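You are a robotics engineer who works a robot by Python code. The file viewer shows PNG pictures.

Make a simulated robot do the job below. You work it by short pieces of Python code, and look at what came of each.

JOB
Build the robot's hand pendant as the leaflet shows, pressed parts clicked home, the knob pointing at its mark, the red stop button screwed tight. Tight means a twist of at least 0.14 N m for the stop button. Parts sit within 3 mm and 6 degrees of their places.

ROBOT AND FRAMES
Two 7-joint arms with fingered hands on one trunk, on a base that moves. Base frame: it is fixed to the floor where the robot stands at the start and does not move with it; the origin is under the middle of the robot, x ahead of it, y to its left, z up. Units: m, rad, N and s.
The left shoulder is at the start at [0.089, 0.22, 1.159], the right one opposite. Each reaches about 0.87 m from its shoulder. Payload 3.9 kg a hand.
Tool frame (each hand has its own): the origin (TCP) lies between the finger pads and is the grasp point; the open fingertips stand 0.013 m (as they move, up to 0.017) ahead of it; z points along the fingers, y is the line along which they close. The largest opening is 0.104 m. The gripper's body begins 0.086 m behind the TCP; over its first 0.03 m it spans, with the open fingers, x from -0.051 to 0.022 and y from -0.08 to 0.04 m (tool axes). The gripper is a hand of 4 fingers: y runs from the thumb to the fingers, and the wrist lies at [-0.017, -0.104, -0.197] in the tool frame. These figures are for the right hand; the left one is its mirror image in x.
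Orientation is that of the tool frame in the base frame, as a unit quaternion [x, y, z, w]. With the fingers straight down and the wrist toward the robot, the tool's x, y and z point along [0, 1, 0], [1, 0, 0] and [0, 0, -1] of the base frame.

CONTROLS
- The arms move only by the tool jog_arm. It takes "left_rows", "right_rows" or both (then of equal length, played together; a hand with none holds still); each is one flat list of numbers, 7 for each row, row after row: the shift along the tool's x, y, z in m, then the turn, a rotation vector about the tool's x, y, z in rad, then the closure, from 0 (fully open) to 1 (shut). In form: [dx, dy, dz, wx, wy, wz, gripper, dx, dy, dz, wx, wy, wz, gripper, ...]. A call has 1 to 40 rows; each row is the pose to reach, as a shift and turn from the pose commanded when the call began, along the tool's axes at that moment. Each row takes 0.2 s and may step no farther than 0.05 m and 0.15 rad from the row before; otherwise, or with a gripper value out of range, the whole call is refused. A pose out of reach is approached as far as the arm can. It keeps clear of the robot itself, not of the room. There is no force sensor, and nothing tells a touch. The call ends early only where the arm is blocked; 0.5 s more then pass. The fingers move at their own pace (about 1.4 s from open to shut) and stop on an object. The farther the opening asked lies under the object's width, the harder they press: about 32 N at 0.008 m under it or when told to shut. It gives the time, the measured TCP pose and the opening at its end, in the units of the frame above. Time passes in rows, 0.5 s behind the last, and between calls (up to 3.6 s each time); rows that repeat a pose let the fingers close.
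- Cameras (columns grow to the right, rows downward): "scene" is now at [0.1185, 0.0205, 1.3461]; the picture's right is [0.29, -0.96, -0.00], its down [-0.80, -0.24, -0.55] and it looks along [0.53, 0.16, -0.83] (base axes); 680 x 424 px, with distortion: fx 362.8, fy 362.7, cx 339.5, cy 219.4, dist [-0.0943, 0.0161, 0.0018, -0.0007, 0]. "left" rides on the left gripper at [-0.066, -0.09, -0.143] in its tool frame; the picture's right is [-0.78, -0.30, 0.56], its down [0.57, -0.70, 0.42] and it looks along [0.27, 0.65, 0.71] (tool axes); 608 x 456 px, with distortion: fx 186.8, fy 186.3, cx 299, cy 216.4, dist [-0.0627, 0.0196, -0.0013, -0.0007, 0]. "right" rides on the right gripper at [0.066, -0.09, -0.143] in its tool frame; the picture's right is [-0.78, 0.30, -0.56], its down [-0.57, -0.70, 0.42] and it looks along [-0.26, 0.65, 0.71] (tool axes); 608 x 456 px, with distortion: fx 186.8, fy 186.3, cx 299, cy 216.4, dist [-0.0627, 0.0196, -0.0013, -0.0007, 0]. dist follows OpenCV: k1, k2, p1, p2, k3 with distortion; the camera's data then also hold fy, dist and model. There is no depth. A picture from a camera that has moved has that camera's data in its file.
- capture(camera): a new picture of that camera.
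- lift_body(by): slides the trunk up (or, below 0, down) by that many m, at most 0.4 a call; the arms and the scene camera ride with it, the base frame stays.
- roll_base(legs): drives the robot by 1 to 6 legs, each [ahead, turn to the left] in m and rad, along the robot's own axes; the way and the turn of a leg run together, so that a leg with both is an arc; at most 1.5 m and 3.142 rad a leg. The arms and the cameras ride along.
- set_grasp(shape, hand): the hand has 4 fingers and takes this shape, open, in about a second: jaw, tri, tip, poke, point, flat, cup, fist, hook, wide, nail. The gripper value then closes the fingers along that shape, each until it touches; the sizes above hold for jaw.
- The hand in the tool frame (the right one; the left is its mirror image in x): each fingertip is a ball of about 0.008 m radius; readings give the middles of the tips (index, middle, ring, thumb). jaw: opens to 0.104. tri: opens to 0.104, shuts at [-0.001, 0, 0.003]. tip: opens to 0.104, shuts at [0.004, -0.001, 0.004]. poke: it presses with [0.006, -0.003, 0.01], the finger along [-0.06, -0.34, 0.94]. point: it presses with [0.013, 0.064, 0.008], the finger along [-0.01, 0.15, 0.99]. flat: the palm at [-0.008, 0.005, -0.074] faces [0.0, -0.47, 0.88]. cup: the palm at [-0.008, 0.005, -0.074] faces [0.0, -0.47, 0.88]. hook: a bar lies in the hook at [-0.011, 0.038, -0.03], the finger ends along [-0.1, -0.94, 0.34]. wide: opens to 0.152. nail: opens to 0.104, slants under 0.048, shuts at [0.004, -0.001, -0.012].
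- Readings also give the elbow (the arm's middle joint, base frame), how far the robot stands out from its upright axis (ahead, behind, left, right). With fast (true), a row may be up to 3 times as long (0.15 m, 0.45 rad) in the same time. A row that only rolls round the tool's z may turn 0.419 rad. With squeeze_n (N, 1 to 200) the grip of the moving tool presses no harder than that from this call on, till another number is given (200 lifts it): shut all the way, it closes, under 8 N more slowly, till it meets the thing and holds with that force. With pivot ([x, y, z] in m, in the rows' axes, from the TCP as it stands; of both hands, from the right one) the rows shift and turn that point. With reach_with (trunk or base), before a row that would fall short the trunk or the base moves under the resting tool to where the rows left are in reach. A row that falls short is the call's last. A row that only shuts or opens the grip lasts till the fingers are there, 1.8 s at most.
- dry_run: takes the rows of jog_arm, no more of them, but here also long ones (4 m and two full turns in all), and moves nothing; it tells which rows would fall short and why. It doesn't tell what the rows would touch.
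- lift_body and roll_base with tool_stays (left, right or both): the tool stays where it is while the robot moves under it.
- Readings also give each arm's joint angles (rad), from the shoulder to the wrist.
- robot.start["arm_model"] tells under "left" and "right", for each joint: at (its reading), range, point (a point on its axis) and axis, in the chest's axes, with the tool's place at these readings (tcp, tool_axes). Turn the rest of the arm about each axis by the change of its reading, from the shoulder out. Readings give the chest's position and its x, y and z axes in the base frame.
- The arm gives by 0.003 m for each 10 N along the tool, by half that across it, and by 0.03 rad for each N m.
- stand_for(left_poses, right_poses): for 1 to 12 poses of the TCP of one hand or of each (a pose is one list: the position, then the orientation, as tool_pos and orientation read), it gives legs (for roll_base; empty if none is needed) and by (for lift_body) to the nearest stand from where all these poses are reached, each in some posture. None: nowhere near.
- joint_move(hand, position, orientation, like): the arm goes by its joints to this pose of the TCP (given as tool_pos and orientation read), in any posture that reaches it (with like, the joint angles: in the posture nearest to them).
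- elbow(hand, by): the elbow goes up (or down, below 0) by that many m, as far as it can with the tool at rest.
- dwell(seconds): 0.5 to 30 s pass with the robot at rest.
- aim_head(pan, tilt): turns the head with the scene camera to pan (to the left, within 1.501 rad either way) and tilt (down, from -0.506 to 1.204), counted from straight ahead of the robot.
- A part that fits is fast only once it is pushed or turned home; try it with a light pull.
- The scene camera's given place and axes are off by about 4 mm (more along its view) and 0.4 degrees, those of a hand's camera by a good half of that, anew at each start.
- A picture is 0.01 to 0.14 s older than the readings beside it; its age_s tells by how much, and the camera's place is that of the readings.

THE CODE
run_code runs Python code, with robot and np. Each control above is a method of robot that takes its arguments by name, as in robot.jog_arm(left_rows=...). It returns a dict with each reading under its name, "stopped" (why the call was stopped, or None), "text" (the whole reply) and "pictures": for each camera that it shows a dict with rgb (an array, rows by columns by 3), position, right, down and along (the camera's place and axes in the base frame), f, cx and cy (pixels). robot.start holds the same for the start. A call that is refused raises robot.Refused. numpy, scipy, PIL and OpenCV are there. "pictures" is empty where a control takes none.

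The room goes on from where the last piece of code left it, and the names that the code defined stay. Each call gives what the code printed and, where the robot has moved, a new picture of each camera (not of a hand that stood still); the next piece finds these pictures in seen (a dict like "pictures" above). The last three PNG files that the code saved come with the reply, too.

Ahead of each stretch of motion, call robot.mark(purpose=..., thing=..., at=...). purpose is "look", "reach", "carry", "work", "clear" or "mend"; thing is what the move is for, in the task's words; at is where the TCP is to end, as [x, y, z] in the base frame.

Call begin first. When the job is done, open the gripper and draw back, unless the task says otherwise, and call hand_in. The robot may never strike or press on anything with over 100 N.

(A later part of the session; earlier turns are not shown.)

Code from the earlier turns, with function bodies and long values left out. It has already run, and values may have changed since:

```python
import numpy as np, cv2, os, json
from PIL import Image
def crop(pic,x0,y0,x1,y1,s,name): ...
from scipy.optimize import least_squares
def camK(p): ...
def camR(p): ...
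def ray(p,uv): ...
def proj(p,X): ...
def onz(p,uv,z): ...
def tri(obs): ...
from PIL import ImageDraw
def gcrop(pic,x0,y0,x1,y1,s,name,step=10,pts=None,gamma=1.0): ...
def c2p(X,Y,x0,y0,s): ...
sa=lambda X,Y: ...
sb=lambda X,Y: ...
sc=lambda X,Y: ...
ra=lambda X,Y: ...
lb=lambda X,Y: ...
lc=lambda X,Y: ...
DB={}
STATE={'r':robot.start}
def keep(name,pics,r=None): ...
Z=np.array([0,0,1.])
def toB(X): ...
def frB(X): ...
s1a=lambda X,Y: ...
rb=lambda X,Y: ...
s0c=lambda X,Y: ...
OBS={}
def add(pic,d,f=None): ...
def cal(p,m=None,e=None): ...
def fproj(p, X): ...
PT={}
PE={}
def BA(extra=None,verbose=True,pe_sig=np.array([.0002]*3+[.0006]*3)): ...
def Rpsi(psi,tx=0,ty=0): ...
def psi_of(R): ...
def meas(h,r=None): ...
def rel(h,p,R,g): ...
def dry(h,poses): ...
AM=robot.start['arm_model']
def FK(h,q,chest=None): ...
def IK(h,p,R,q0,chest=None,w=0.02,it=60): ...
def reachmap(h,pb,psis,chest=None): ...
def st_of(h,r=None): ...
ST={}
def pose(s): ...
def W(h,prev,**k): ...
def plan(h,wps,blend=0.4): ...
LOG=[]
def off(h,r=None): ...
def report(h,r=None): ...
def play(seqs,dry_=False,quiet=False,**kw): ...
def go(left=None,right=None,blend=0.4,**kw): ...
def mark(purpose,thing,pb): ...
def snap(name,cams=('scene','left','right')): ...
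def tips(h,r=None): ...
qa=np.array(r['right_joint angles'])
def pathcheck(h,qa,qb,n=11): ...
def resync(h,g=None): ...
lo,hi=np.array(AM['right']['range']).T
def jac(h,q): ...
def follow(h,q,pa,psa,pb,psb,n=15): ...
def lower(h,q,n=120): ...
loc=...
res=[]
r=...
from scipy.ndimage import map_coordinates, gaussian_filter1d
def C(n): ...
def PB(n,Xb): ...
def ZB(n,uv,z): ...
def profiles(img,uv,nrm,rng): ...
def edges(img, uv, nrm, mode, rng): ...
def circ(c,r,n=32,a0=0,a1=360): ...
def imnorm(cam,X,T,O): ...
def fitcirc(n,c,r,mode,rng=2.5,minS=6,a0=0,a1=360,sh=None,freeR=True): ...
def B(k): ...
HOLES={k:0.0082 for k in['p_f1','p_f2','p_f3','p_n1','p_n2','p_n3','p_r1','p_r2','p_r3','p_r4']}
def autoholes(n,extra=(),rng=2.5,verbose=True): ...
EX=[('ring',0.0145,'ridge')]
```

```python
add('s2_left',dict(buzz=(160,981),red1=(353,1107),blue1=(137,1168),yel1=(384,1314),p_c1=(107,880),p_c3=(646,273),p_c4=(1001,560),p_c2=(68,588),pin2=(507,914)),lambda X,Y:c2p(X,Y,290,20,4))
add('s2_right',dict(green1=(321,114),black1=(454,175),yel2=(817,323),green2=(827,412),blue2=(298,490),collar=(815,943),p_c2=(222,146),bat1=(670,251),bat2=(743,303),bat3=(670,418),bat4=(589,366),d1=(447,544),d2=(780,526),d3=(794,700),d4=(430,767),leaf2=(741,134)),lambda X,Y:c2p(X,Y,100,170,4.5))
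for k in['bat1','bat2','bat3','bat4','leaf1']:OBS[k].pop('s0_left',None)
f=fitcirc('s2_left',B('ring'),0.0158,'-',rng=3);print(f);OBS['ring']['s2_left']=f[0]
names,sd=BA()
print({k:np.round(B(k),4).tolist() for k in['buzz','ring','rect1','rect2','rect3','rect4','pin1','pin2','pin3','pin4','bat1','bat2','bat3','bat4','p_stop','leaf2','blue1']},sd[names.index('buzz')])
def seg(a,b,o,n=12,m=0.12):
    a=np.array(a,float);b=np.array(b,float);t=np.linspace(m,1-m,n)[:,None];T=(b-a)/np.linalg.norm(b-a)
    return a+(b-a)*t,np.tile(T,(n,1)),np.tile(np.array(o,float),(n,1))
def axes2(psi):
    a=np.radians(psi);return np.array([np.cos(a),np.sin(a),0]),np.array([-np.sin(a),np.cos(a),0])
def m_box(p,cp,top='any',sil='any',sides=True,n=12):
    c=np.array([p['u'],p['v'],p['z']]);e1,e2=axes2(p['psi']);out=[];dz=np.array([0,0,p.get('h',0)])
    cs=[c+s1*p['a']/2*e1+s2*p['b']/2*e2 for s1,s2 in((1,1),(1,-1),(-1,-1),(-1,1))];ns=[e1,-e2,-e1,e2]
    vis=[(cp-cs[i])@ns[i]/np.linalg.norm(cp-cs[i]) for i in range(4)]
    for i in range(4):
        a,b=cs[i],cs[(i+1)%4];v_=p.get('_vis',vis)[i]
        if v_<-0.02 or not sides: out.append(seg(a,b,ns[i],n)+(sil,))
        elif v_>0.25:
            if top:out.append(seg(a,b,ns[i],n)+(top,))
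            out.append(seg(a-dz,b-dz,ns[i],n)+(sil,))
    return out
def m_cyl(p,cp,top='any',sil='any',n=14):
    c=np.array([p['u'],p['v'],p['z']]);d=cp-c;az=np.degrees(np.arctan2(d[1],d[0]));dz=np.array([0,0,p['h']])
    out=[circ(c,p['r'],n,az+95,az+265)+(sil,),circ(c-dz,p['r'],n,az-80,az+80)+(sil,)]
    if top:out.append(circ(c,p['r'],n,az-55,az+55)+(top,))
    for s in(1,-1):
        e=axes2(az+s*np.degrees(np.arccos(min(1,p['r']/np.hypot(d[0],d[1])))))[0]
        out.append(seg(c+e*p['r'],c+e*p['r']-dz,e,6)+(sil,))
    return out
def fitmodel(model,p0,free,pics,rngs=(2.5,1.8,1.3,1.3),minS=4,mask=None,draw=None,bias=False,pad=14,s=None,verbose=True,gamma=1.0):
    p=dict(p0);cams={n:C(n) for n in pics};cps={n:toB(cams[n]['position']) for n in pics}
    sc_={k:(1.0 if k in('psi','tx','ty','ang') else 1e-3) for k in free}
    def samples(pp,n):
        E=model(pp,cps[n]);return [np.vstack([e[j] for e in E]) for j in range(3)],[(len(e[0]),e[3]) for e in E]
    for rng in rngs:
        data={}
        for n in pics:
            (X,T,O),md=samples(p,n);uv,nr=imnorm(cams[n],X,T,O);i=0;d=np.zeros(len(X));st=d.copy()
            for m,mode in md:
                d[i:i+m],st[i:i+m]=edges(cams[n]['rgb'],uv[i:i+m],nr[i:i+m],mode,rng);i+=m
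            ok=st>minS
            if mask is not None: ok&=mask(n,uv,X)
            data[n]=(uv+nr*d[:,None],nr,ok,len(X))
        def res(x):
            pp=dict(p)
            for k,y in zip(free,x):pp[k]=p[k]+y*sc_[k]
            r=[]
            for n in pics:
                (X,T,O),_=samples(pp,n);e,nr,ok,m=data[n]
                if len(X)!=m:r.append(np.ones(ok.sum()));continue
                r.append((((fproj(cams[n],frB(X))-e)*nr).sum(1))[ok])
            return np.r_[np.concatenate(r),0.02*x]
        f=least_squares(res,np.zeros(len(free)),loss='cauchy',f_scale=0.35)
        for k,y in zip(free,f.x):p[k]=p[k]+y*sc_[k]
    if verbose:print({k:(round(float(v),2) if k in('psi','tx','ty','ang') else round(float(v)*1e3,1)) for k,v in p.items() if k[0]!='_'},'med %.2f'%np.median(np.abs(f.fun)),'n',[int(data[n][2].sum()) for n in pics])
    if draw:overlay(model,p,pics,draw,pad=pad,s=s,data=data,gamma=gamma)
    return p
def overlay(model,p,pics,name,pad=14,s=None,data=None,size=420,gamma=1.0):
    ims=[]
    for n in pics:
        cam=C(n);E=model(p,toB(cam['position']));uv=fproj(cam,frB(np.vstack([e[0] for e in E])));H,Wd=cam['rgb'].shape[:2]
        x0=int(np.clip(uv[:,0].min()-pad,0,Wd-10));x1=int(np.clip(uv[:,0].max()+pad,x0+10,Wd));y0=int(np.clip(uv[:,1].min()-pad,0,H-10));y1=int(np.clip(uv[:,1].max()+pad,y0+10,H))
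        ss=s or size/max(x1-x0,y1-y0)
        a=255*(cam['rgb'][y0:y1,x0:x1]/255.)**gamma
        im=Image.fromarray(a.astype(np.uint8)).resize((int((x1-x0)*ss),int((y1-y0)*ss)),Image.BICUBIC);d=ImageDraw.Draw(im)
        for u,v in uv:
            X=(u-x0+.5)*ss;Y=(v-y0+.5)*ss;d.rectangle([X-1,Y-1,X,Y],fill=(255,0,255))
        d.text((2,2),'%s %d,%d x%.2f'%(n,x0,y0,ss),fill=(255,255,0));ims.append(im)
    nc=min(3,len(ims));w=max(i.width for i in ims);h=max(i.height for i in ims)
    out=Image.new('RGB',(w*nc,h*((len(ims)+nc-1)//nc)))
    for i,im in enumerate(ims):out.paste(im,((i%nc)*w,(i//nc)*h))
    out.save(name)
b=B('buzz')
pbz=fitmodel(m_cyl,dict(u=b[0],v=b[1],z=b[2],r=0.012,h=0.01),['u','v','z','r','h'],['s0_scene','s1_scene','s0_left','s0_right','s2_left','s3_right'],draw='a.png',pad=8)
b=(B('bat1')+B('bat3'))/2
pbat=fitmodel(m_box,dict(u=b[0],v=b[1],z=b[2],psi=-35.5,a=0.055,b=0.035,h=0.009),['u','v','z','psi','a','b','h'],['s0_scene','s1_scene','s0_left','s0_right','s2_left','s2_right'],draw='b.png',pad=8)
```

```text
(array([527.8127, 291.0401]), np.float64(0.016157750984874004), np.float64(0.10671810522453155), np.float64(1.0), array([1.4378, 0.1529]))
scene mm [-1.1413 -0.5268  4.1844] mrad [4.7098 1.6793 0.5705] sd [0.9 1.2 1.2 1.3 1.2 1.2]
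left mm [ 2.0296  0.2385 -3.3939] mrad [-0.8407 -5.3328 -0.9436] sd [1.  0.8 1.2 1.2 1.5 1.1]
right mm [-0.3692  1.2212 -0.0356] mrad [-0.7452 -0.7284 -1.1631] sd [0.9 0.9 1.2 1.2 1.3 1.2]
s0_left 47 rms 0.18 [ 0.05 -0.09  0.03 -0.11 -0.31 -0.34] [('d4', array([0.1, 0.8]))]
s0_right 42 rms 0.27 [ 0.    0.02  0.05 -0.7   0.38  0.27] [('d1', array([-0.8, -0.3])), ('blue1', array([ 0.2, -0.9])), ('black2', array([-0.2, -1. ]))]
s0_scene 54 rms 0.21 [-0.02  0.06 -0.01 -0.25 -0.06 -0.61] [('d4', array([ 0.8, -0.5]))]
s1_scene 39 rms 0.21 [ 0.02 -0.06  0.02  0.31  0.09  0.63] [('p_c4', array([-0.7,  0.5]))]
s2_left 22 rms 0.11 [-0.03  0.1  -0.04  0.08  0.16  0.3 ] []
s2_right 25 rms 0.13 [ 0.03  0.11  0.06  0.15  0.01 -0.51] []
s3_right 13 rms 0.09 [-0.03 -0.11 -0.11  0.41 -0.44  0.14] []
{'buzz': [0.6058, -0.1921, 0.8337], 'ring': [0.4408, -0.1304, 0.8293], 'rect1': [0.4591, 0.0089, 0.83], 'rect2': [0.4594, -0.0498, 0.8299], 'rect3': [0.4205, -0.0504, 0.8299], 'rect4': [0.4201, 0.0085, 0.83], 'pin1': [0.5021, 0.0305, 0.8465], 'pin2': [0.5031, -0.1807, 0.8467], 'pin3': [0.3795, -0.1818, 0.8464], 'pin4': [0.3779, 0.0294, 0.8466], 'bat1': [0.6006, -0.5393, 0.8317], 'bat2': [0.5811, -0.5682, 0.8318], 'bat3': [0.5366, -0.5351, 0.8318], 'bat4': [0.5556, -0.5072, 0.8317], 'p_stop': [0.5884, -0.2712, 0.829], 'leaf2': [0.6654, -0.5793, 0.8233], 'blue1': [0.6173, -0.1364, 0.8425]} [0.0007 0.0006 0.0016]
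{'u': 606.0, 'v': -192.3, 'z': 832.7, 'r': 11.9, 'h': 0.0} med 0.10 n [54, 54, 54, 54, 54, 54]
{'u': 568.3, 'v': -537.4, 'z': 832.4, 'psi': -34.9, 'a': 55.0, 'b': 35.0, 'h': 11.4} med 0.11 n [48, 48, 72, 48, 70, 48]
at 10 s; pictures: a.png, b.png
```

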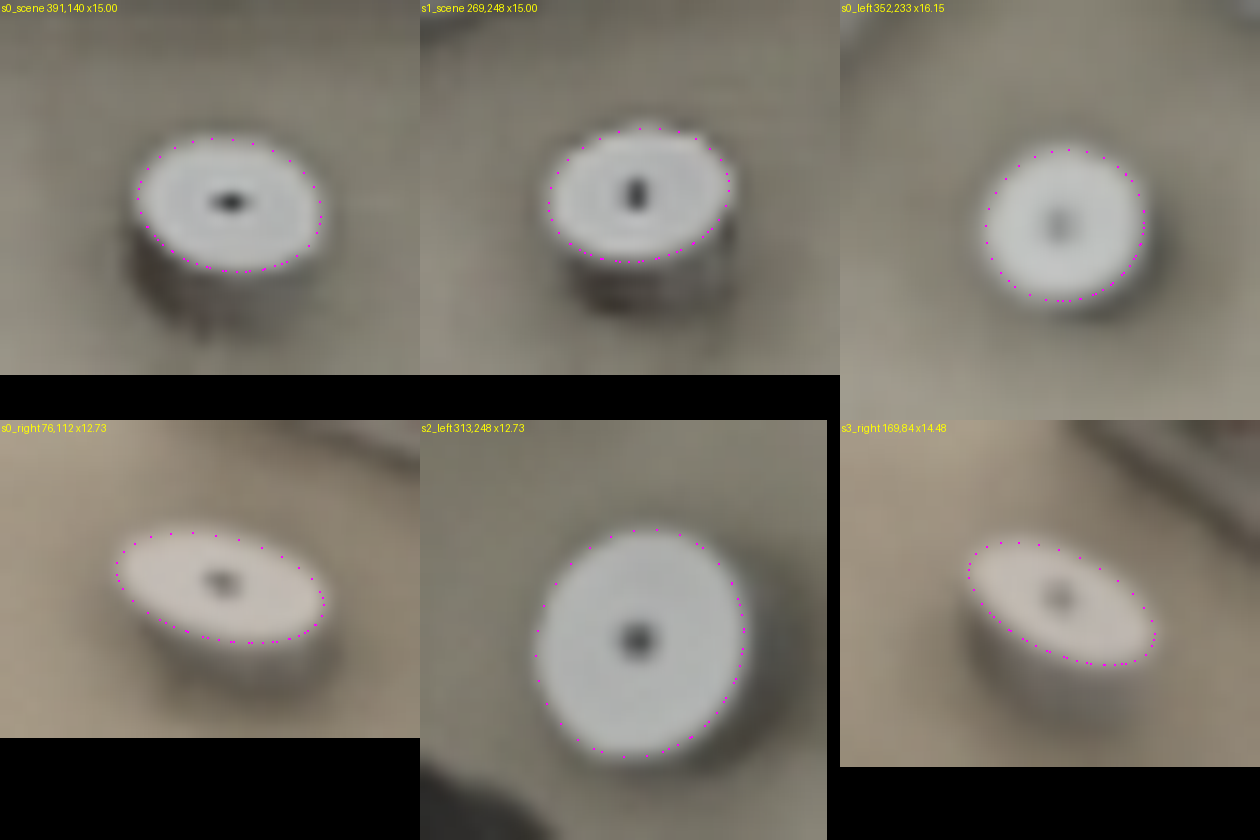

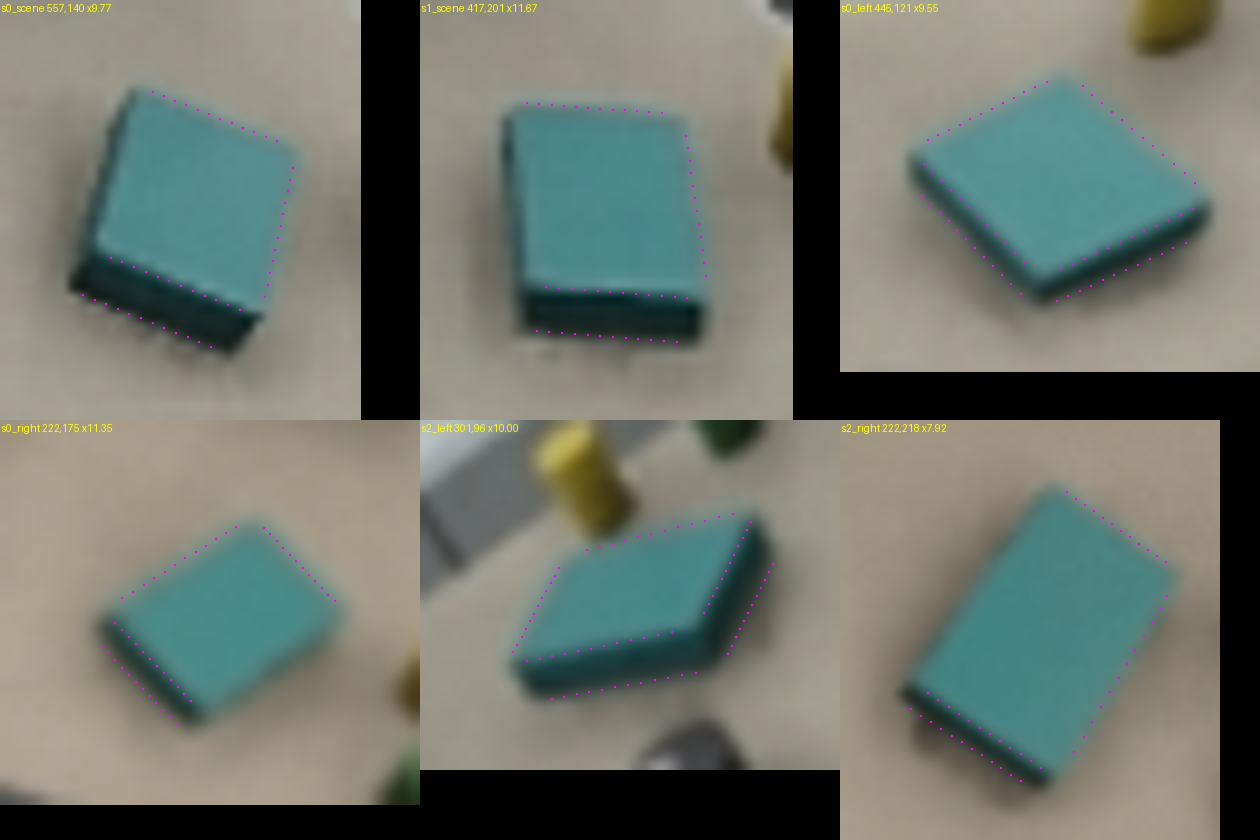

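```python
snap('s3',('left','scene'));r=robot.capture(camera='left');print(r.keys())
r=STATE['r'];print(r['left_fingertips'],r['left_finger_gap'],r['right_fingertips'],r['right_finger_gap']);report('left')
def balls(h,r=None,idx=(0,3)):
    T=tips(h,r)
    def model(p,cp):
        out=[]
        for i in idx:
            d=cp-T[i];d/=np.linalg.norm(d);e1=np.cross(d,Z);e1/=np.linalg.norm(e1);e2=np.cross(d,e1);a=np.linspace(0,2*np.pi,24,endpoint=False)[:,None]
            O=np.cos(a)*e1+np.sin(a)*e2;out.append((T[i]+0.008*O,np.cross(d,O),O,'any'))
        return out
    return model
overlay(balls('left'),{},['s3_left','s3_scene','s3_right'],'a.png',pad=22,gamma=0.6)
overlay(balls('right',idx=(0,1,3)),{},['s3_right','s3_scene'],'b.png',pad=22,gamma=0.6,size=560)
```

```text
dict_keys(['stopped', 'text', 'taken', 'pictures'])
[[-0.009, 0.0289, 0.0044], [0.0116, -0.0029, -0.0458], [0.0293, -0.008, -0.0542], [0.0001, -0.03, 0.0029]] 0.0438 [[0.0111, 0.0436, 0.0036], [-0.0107, 0.0443, 0.0034], [-0.0299, -0.0066, -0.0539], [-0.001, -0.0456, 0.0028]] 0.0737
left t 10.0 tcp [ 0.6005 -0.1847  0.9117] psi -73.5 off mm [-1.3  0.3 -0.8] deg [0.01 0.23 0.11] gap 0.0438 stopped None
at 10 s; pictures: a.png, b.png
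```

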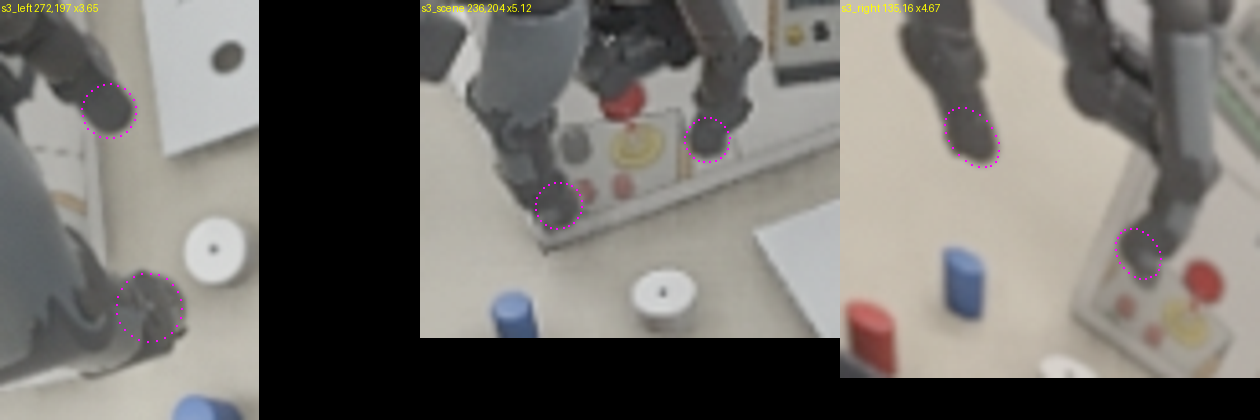

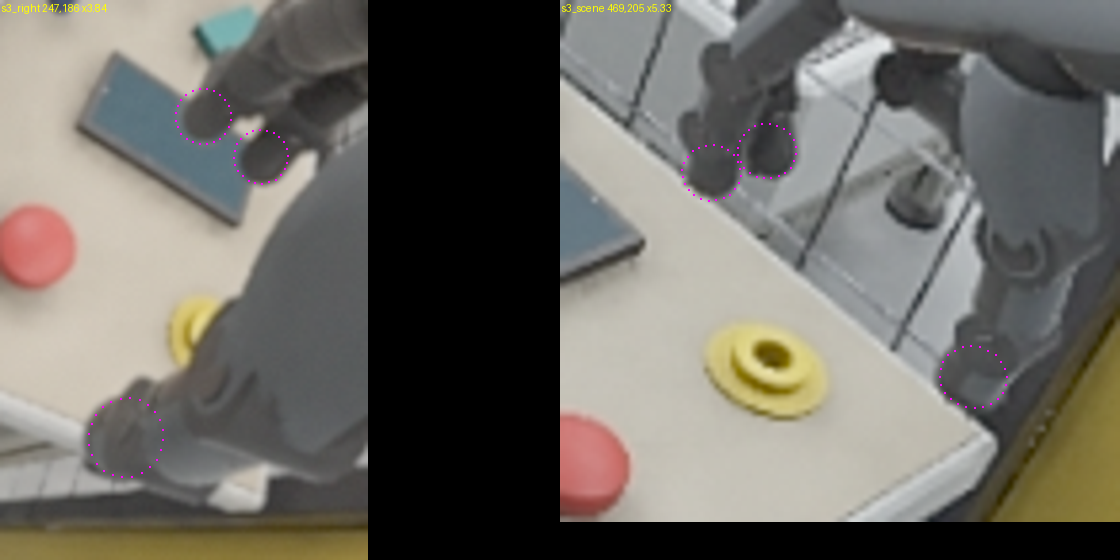

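```python
def aim(h,target,psi,mid=(0,0,0),tx=0,ty=0,comp=True):
    p=np.array(target,float)-toB(Rpsi(psi,tx,ty)@np.array(mid,float))
    return p-(OFF[h] if comp else 0)
OFF={h:off(h)[0] for h in('left','right')}
def sync(h): OFF[h]=off(h)[0]
def grip(h,g,n=None,rows=1):
    s=ST[h].copy();s[6]=g
    r=play({h:np.array([s]*rows)},**({'squeeze_n':n} if n else {}));print(np.array(r[h+'_fingertips'])*1e3);return r
tg=aim('left',[0.6059,-0.1922,0.8314],-75,(-0.0038,-0.0005,0.0037))
mark('reach','buzzer',tg)
r=go(left=[dict(p=tg+[0,0,0.035],psi=-75,v=0.12),dict(p=tg,v=0.06)])
print(tips('left')[[0,3]])
sync('left');snap('s4',('left',))
r=grip('left',1.0,15)
print(tips('left')[[0,3]])
snap('s5',('left','scene'))
crop(DB['s4_left'],250,190,370,320,7,'a.png');crop(DB['s5_left'],250,190,370,320,7,'b.png')
```

```text
left t 11.8 tcp [ 0.6095 -0.1898  0.8359] psi -74.9 off mm [-1.5  2.2 -0. ] deg [-0.12 -0.11  0.07] gap 0.0438 stopped None
[[ 0.6083 -0.22    0.8316]
 [ 0.6018 -0.1608  0.8329]]
left t 14.3 tcp [ 0.6095 -0.1898  0.8362] psi -74.9 off mm [-1.5  2.2  0.3] deg [-0.12 -0.11  0.07] gap 0.0001 stopped None
[[ -7.3   2.6   4. ]
 [ 11.2  -3.6 -47.9]
 [ 29.8  -7.5 -56.4]
 [  1.1  -5.6   2.5]]
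[[ 0.6031 -0.1942  0.8322]
 [ 0.6091 -0.1841  0.8337]]
at 14 s; pictures: scene, left, a.png, b.png
```

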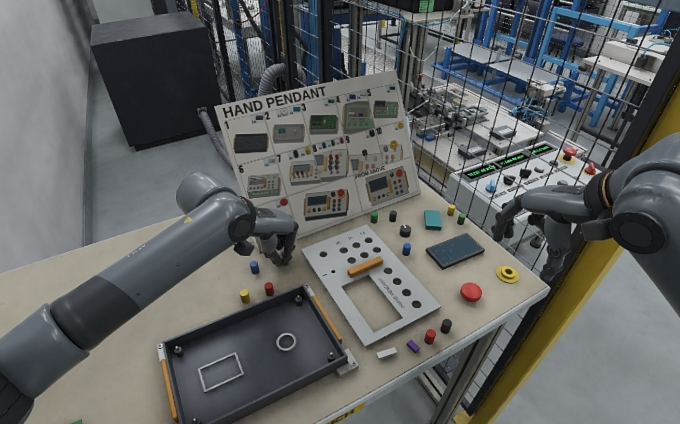

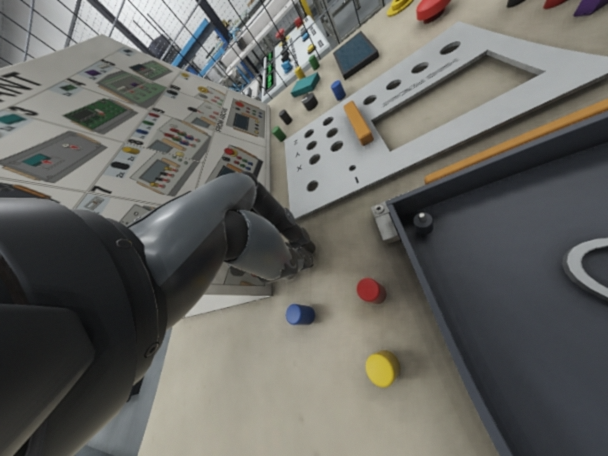

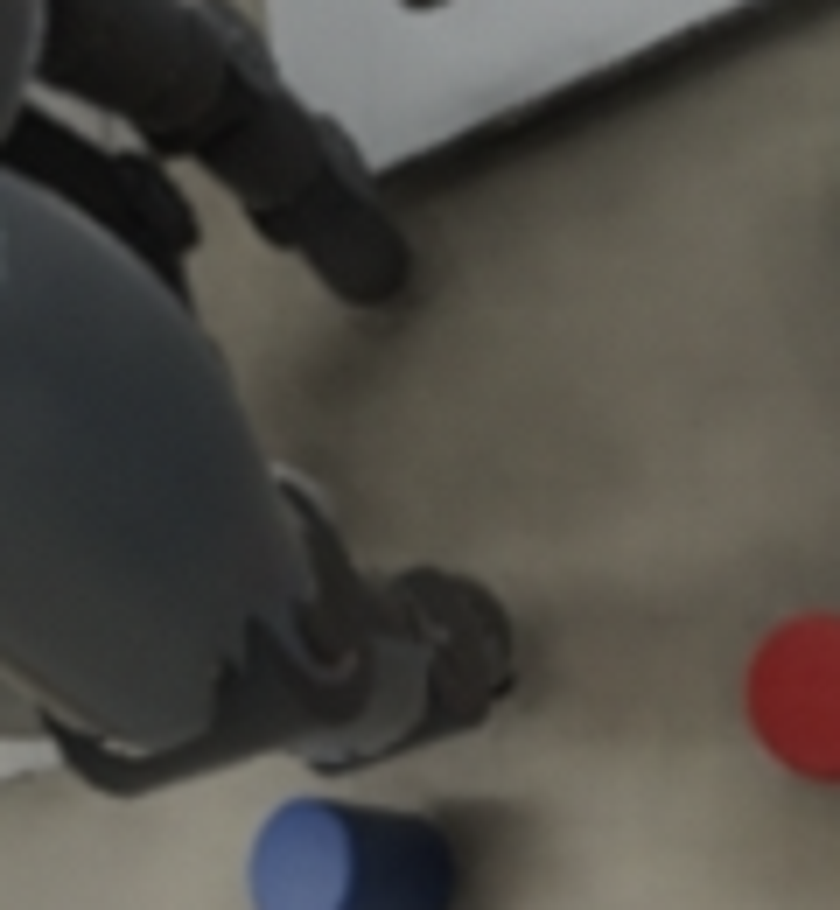

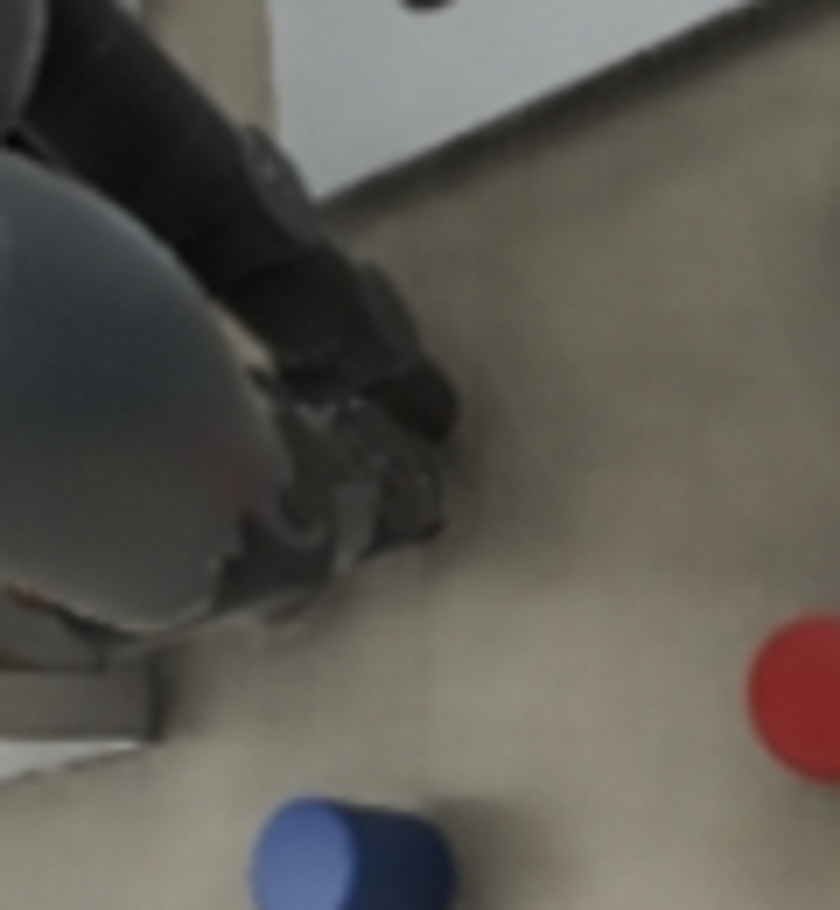

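```python
snap('s5',('right',))
crop(DB['s5_scene'],200,190,340,320,8,'a.png')
crop(DB['s5_right'],80,10,260,150,6,'b.png')
crop(DB['s4_left'],0,0,608,456,2,'c.png')
```

```text
at 14 s; pictures: a.png, b.png, c.png
```

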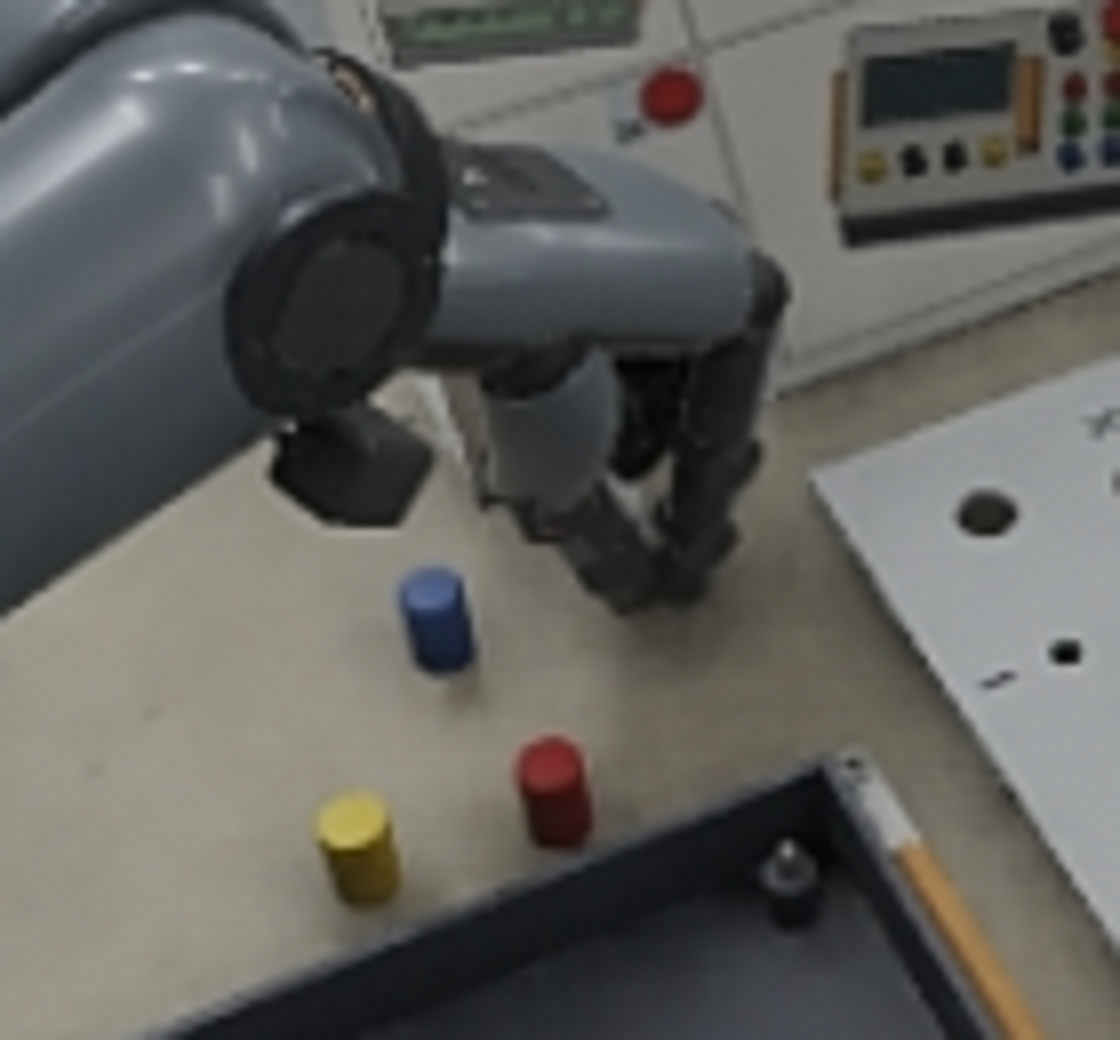

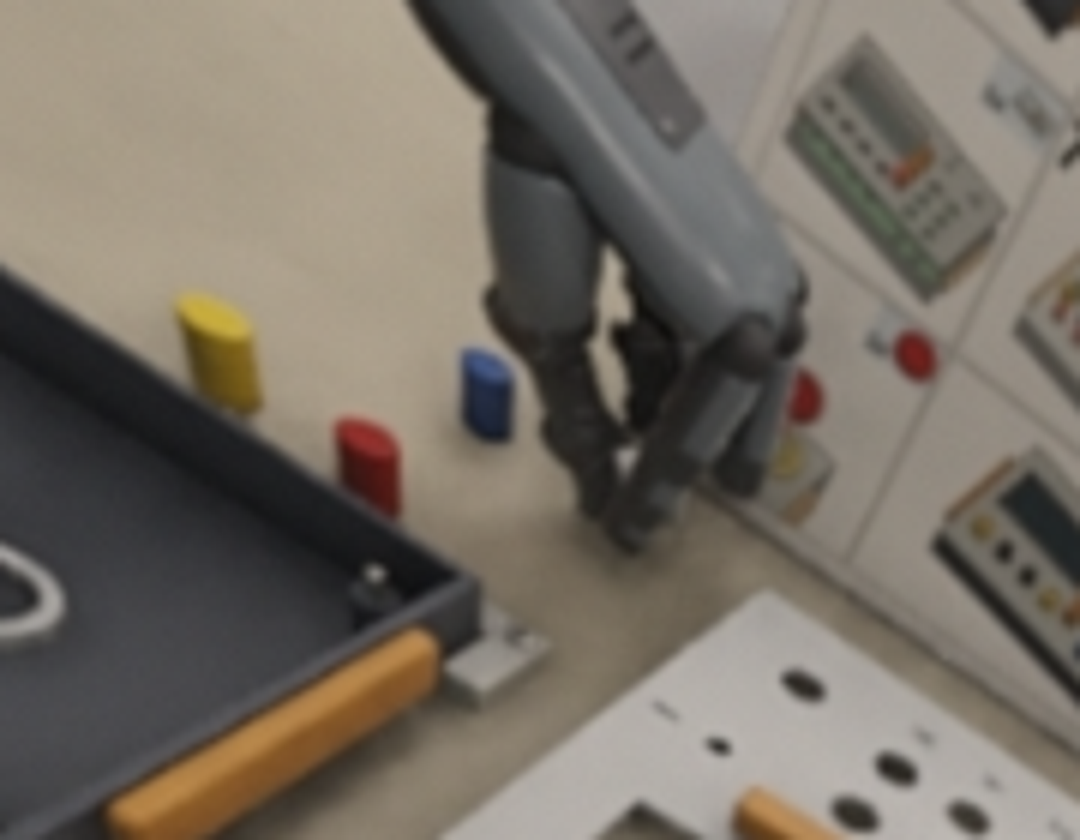

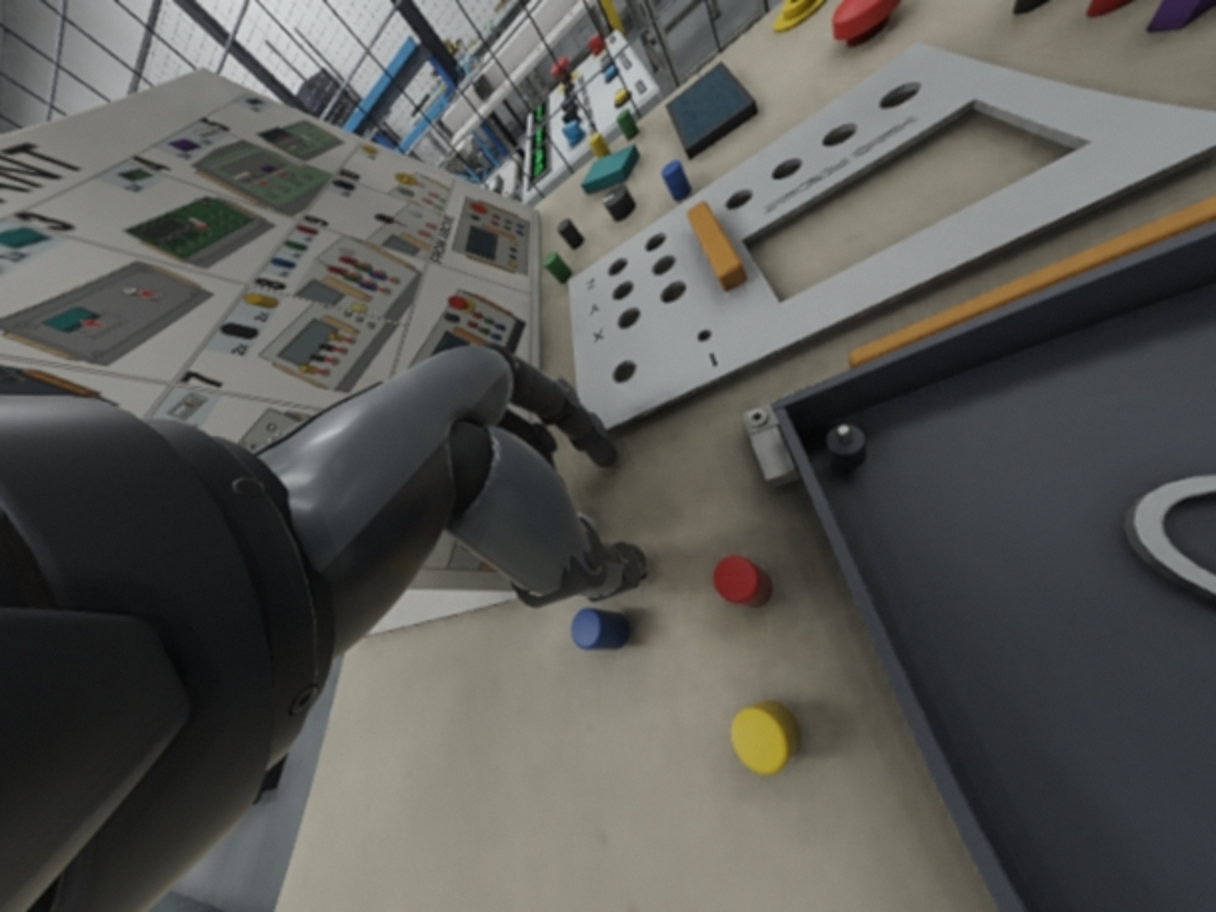

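```python
X,e=tri([(C('s5_scene'),c2p(635,500,200,190,8)),(C('s5_right'),c2p(625,460,80,10,6))]);print(toB(X),e)
print(ZB('s5_scene',c2p(635,500,200,190,8),0.8327),ZB('s5_right',c2p(625,460,80,10,6),0.8327))
for l in LOG[-5:]:print(l[0],l[1],l[2]['time_s'],l[2]['left_joint angles'],l[2]['left_elbow'],l[2]['chest position'])
a=np.hstack([DB[n]['rgb'][225:285,250:310] for n in('s3_scene','s5_scene')]);b=np.hstack([DB[n]['rgb'][60:120,150:210] for n in('s3_right','s5_right')])
a=np.vstack([a,b]);gcrop(a,0,0,120,120,10,'a.png',gamma=0.7,step=1000)
```

```text
[ 0.6141 -0.1885  0.8488] [array([0.06, 0.85]), array([ 0.6 , -0.53])]
[ 0.6316 -0.1933  0.8327] [ 0.633  -0.1773  0.8327]
left [  0.605  -0.188   0.89  -75.      0.      0.      0.58 ] 5.8 [0.888, 0.716, -0.757, 1.719, 1.121, -1.176, 0.045] [0.3111, 0.3585, 1.0339] [-0.0, 0.0006, 1.1474]
right [  0.57   -0.538   0.89  -35.      0.      0.      0.3  ] 5.8 [0.888, 0.716, -0.757, 1.719, 1.121, -1.176, 0.045] [0.3111, 0.3585, 1.0339] [-0.0, 0.0006, 1.1474]
right [ 0.315 -0.465  0.99  -6.     0.     0.     0.3  ] 8.3 [0.887, 0.716, -0.759, 1.719, 1.119, -1.175, 0.045] [0.3108, 0.362, 1.0353] [0.0008, -0.0003, 1.148]
left [  0.611   -0.192    0.8359 -75.       0.       0.       0.58  ] 11.8 [0.826, 0.646, -0.829, 1.585, 1.07, -1.04, -0.063] [0.3039, 0.346, 1.0089] [0.0007, 0.0005, 1.148]
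left [  0.611   -0.192    0.8359 -75.       0.       0.       1.    ] 14.3 [0.826, 0.646, -0.827, 1.587, 1.07, -1.04, -0.063] [0.3039, 0.346, 1.0089] [0.0007, 0.0005, 1.148]
at 14 s; pictures: a.png
```

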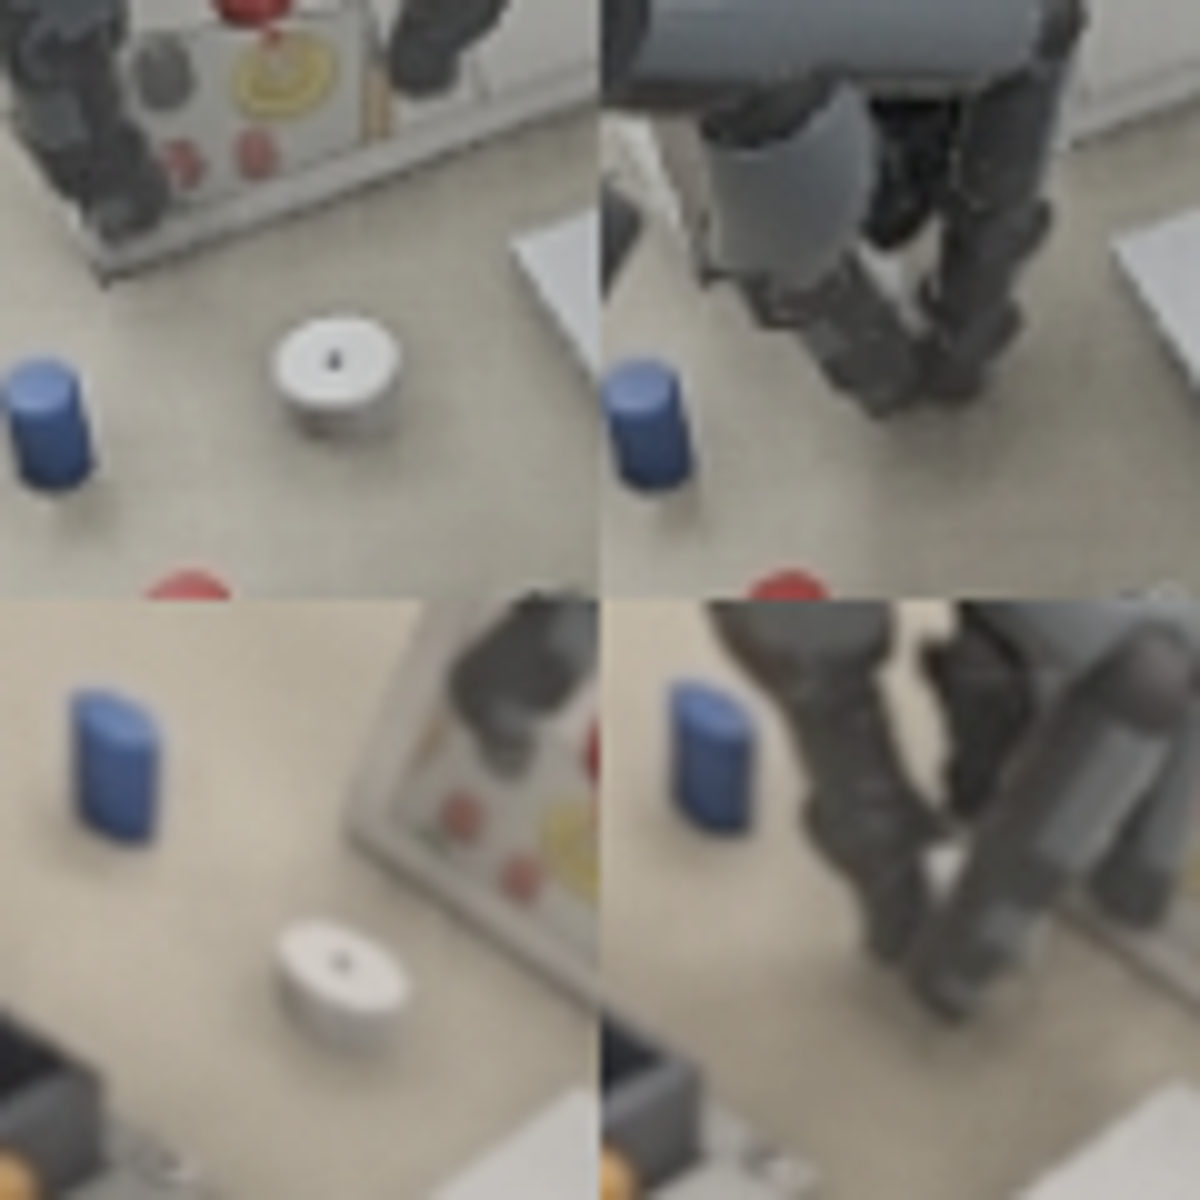

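```python
mark('mend','buzzer',[0.605,-0.188,0.88])
r=go(left=[dict(z=0.855,v=0.08),dict(p=[0.605,-0.188,0.88],g=0.58,psi=-85,v=0.08,t=0.6)])
snap('s6')
a=np.hstack([DB['s6_scene']['rgb'][215:295,240:320],DB['s6_right']['rgb'][50:130,140:220]]);gcrop(a,0,0,160,80,8,'a.png',gamma=0.7,step=1000)
```

```text
left t 16.2 tcp [ 0.6044 -0.1879  0.8805] psi -85.1 off mm [-0.6  0.1  0.5] deg [ 0.11 -0.02 -0.05] gap 0.0385 stopped None
at 16 s; pictures: scene, left, a.png
```

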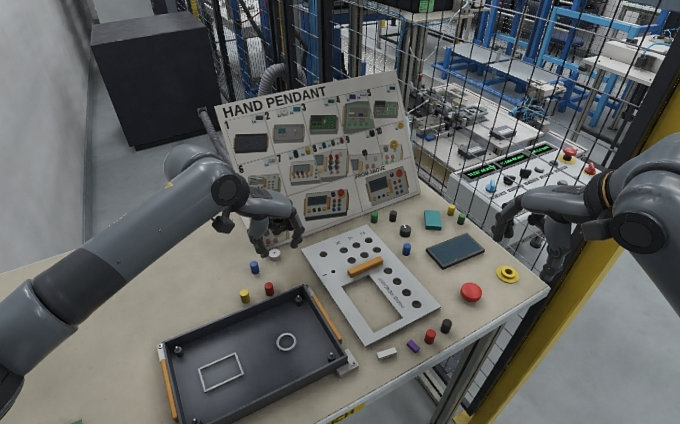

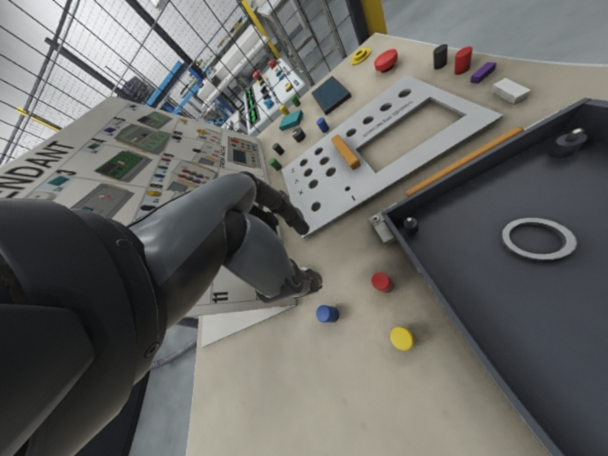

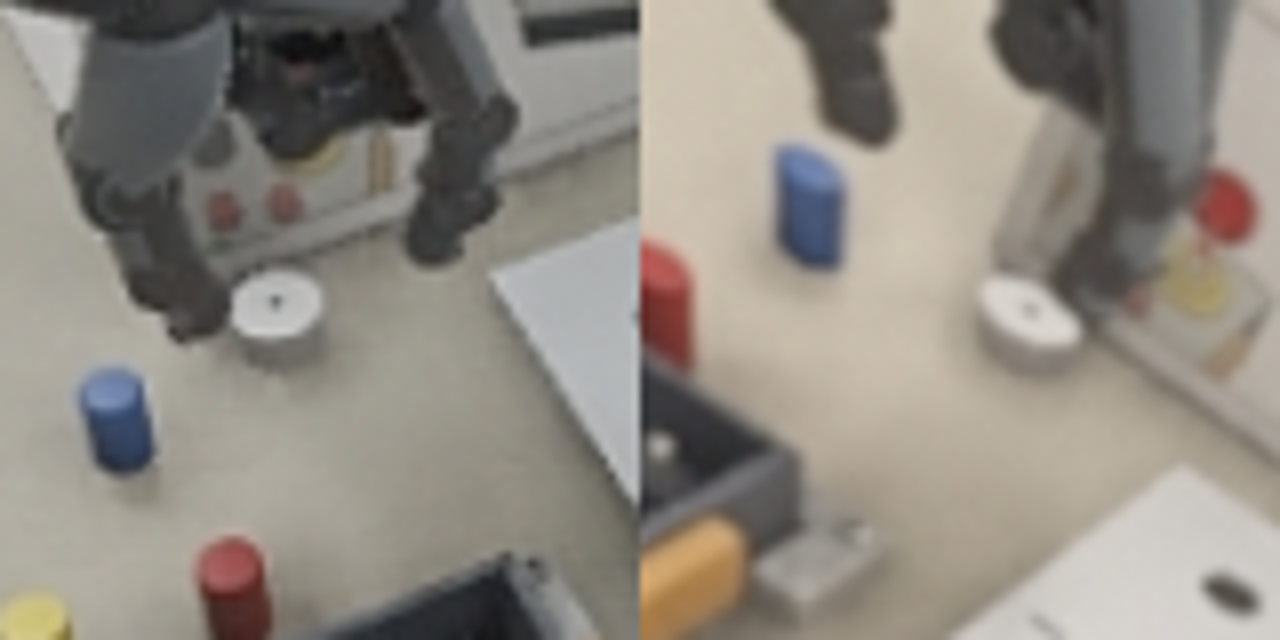

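```python
OBS['buzz0']=OBS.pop('buzz');PT['buzz0']=PT.pop('buzz')
for n in['s4_left','s6_left','s6_right','s6_scene']:autoholes(n,EX if 'left' not in n else [('ring',0.016,'-')] if n=='s6_left' else [])
add('s4_left',dict(red1=(736,579),blue1=(588,629),yel1=(759,738)),lambda X,Y:c2p(X,Y,0,0,2))
add('s6_scene',dict(buzz=(277,301)),lambda X,Y:c2p(X,Y,240,215,8));add('s6_right',dict(buzz=(1030-640,310)),lambda X,Y:c2p(X,Y,140,50,8))
names,sd=BA()
print({k:np.round(B(k),4).tolist() for k in['buzz','buzz0','ring','leaf1','leaf2','blue1','p_stop']},sd[names.index('buzz0')])
print(ZB('s6_scene',OBS['buzz']['s6_scene'],B('buzz0')[2]),ZB('s6_right',OBS['buzz']['s6_right'],B('buzz0')[2]))
X,e=tri([(C('s0_right'),rb(423,270)),(C('s1_scene'),c2p(1122,5,235,70,7)),(C('s0_left'),c2p(606,12,240,30,5))]);print('leaf top right',toB(X),e)
gcrop(DB['s6_right'],150,20,250,120,10,'a.png',gamma=0.6)
gcrop(DB['s6_scene'],230,190,320,280,10,'b.png',gamma=0.6)
```

```text
s4_left p_f1:8.1(0.06) p_f2:8.1(0.10) p_f3:7.9(0.23) p_n1:8.2(0.10) p_n2:8.1(0.06) p_n3:7.9(0.14) p_r1:8.2(0.10) p_r2:8.3(0.09) p_r3:8.4(0.09) p_r4:8.5(0.11) p_stop:7.6(0.13) p_knob:3.5(0.05)
s6_left p_f1:8.1(0.08) p_f2:8.0(0.09) p_f3:7.6(0.17) p_n1:8.1(0.11) p_n2:8.0(0.12) p_n3:7.7(0.10) p_r1:8.0(0.08) p_r2:7.9(0.13) p_r3:8.1(0.22) p_r4:8.2(0.12) p_stop:7.5(0.07) p_knob:3.5(0.10) ring:16.3(0.20)
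s6_right p_f1:7.4(0.05) p_f2:7.5(0.07) p_f3:7.5(0.10) p_n1:7.7(0.05) p_n2:7.7(0.07) p_n3:7.5(0.04) p_r1:7.7(0.08) p_r2:7.8(0.07) p_r3:8.1(0.07) p_r4:8.1(0.07) p_stop:7.0(0.10) p_knob:3.4(0.07) ring:14.1(0.12)
s6_scene p_f1:8.3(0.09) p_f2:8.1(0.12) p_f3:8.2(0.13) p_n1:8.4(0.11) p_n2:8.4(0.10) p_n3:8.2(0.10) p_r1:8.3(0.11) p_r2:8.3(0.10) p_r3:8.3(0.10) p_r4:8.4(0.13) p_stop:7.6(0.10) p_knob:3.8(0.08) ring:14.1(0.09)
scene mm [-1.6297 -0.287   3.7684] mrad [ 4.4349  0.8941 -0.3334] sd [0.8 1.2 1.1 1.2 1.1 1.1]
left mm [ 1.1048  0.8763 -3.0046] mrad [-2.1776 -4.2498 -1.1684] sd [0.9 0.7 1.1 1.1 1.3 1. ]
right mm [-1.0104  1.066  -0.2087] mrad [ 0.3175 -1.8299 -2.1159] sd [0.9 0.9 1.1 1.1 1.3 1.1]
s0_left 47 rms 0.18 [ 0.07 -0.15  0.06 -0.11 -0.56 -0.82] [('d4', array([0.1, 0.8]))]
s0_right 42 rms 0.27 [ 0.09  0.05  0.08 -0.96  0.99  0.24] [('bat3', array([0.4, 0.7])), ('d1', array([-0.8, -0.2])), ('blue1', array([ 0. , -0.8])), ('black2', array([-0.1, -0.9]))]
s0_scene 54 rms 0.21 [-0.05  0.07 -0.01 -0.36 -0.17 -0.6 ] [('d4', array([ 0.8, -0.5]))]
s1_scene 39 rms 0.22 [ 0.03 -0.04  0.01  0.18  0.15  0.67] []
s2_left 22 rms 0.18 [ 0.49  0.15 -0.59 -0.03  1.25 -0.01] []
s2_right 25 rms 0.13 [-0.    0.16  0.07  0.04 -0.01 -0.5 ] []
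s3_right 13 rms 0.09 [ 0.07 -0.07 -0.04  0.17  0.05  0.2 ] []
s4_left 15 rms 0.12 [-0.33 -0.04  0.02  0.09 -0.11  0.4 ] []
s6_left 13 rms 0.08 [-0.09  0.05  0.22 -0.03 -0.29  0.21] []
s6_right 14 rms 0.07 [-0.19 -0.11 -0.13  0.54 -1.56 -0.07] []
s6_scene 14 rms 0.03 [ 0.01 -0.03  0.01  0.21  0.03 -0.05] []
{'buzz': [0.6353, -0.1834, 0.8331], 'buzz0': [0.6058, -0.191, 0.8334], 'ring': [0.4407, -0.1294, 0.8289], 'leaf1': [0.6585, -0.1592, 0.8228], 'leaf2': [0.6658, -0.5782, 0.8229], 'blue1': [0.6171, -0.1349, 0.8418], 'p_stop': [0.5884, -0.2702, 0.8286]} [0.0006 0.0005 0.0015]
[ 0.6351 -0.1833  0.8334] [ 0.6347 -0.1836  0.8334]
leaf top right [ 0.8056 -0.5684  1.0875] [array([-0.96,  1.46]), array([-0.39, -0.62]), array([-0.22, -1.7 ])]
at 16 s; pictures: a.png, b.png
```

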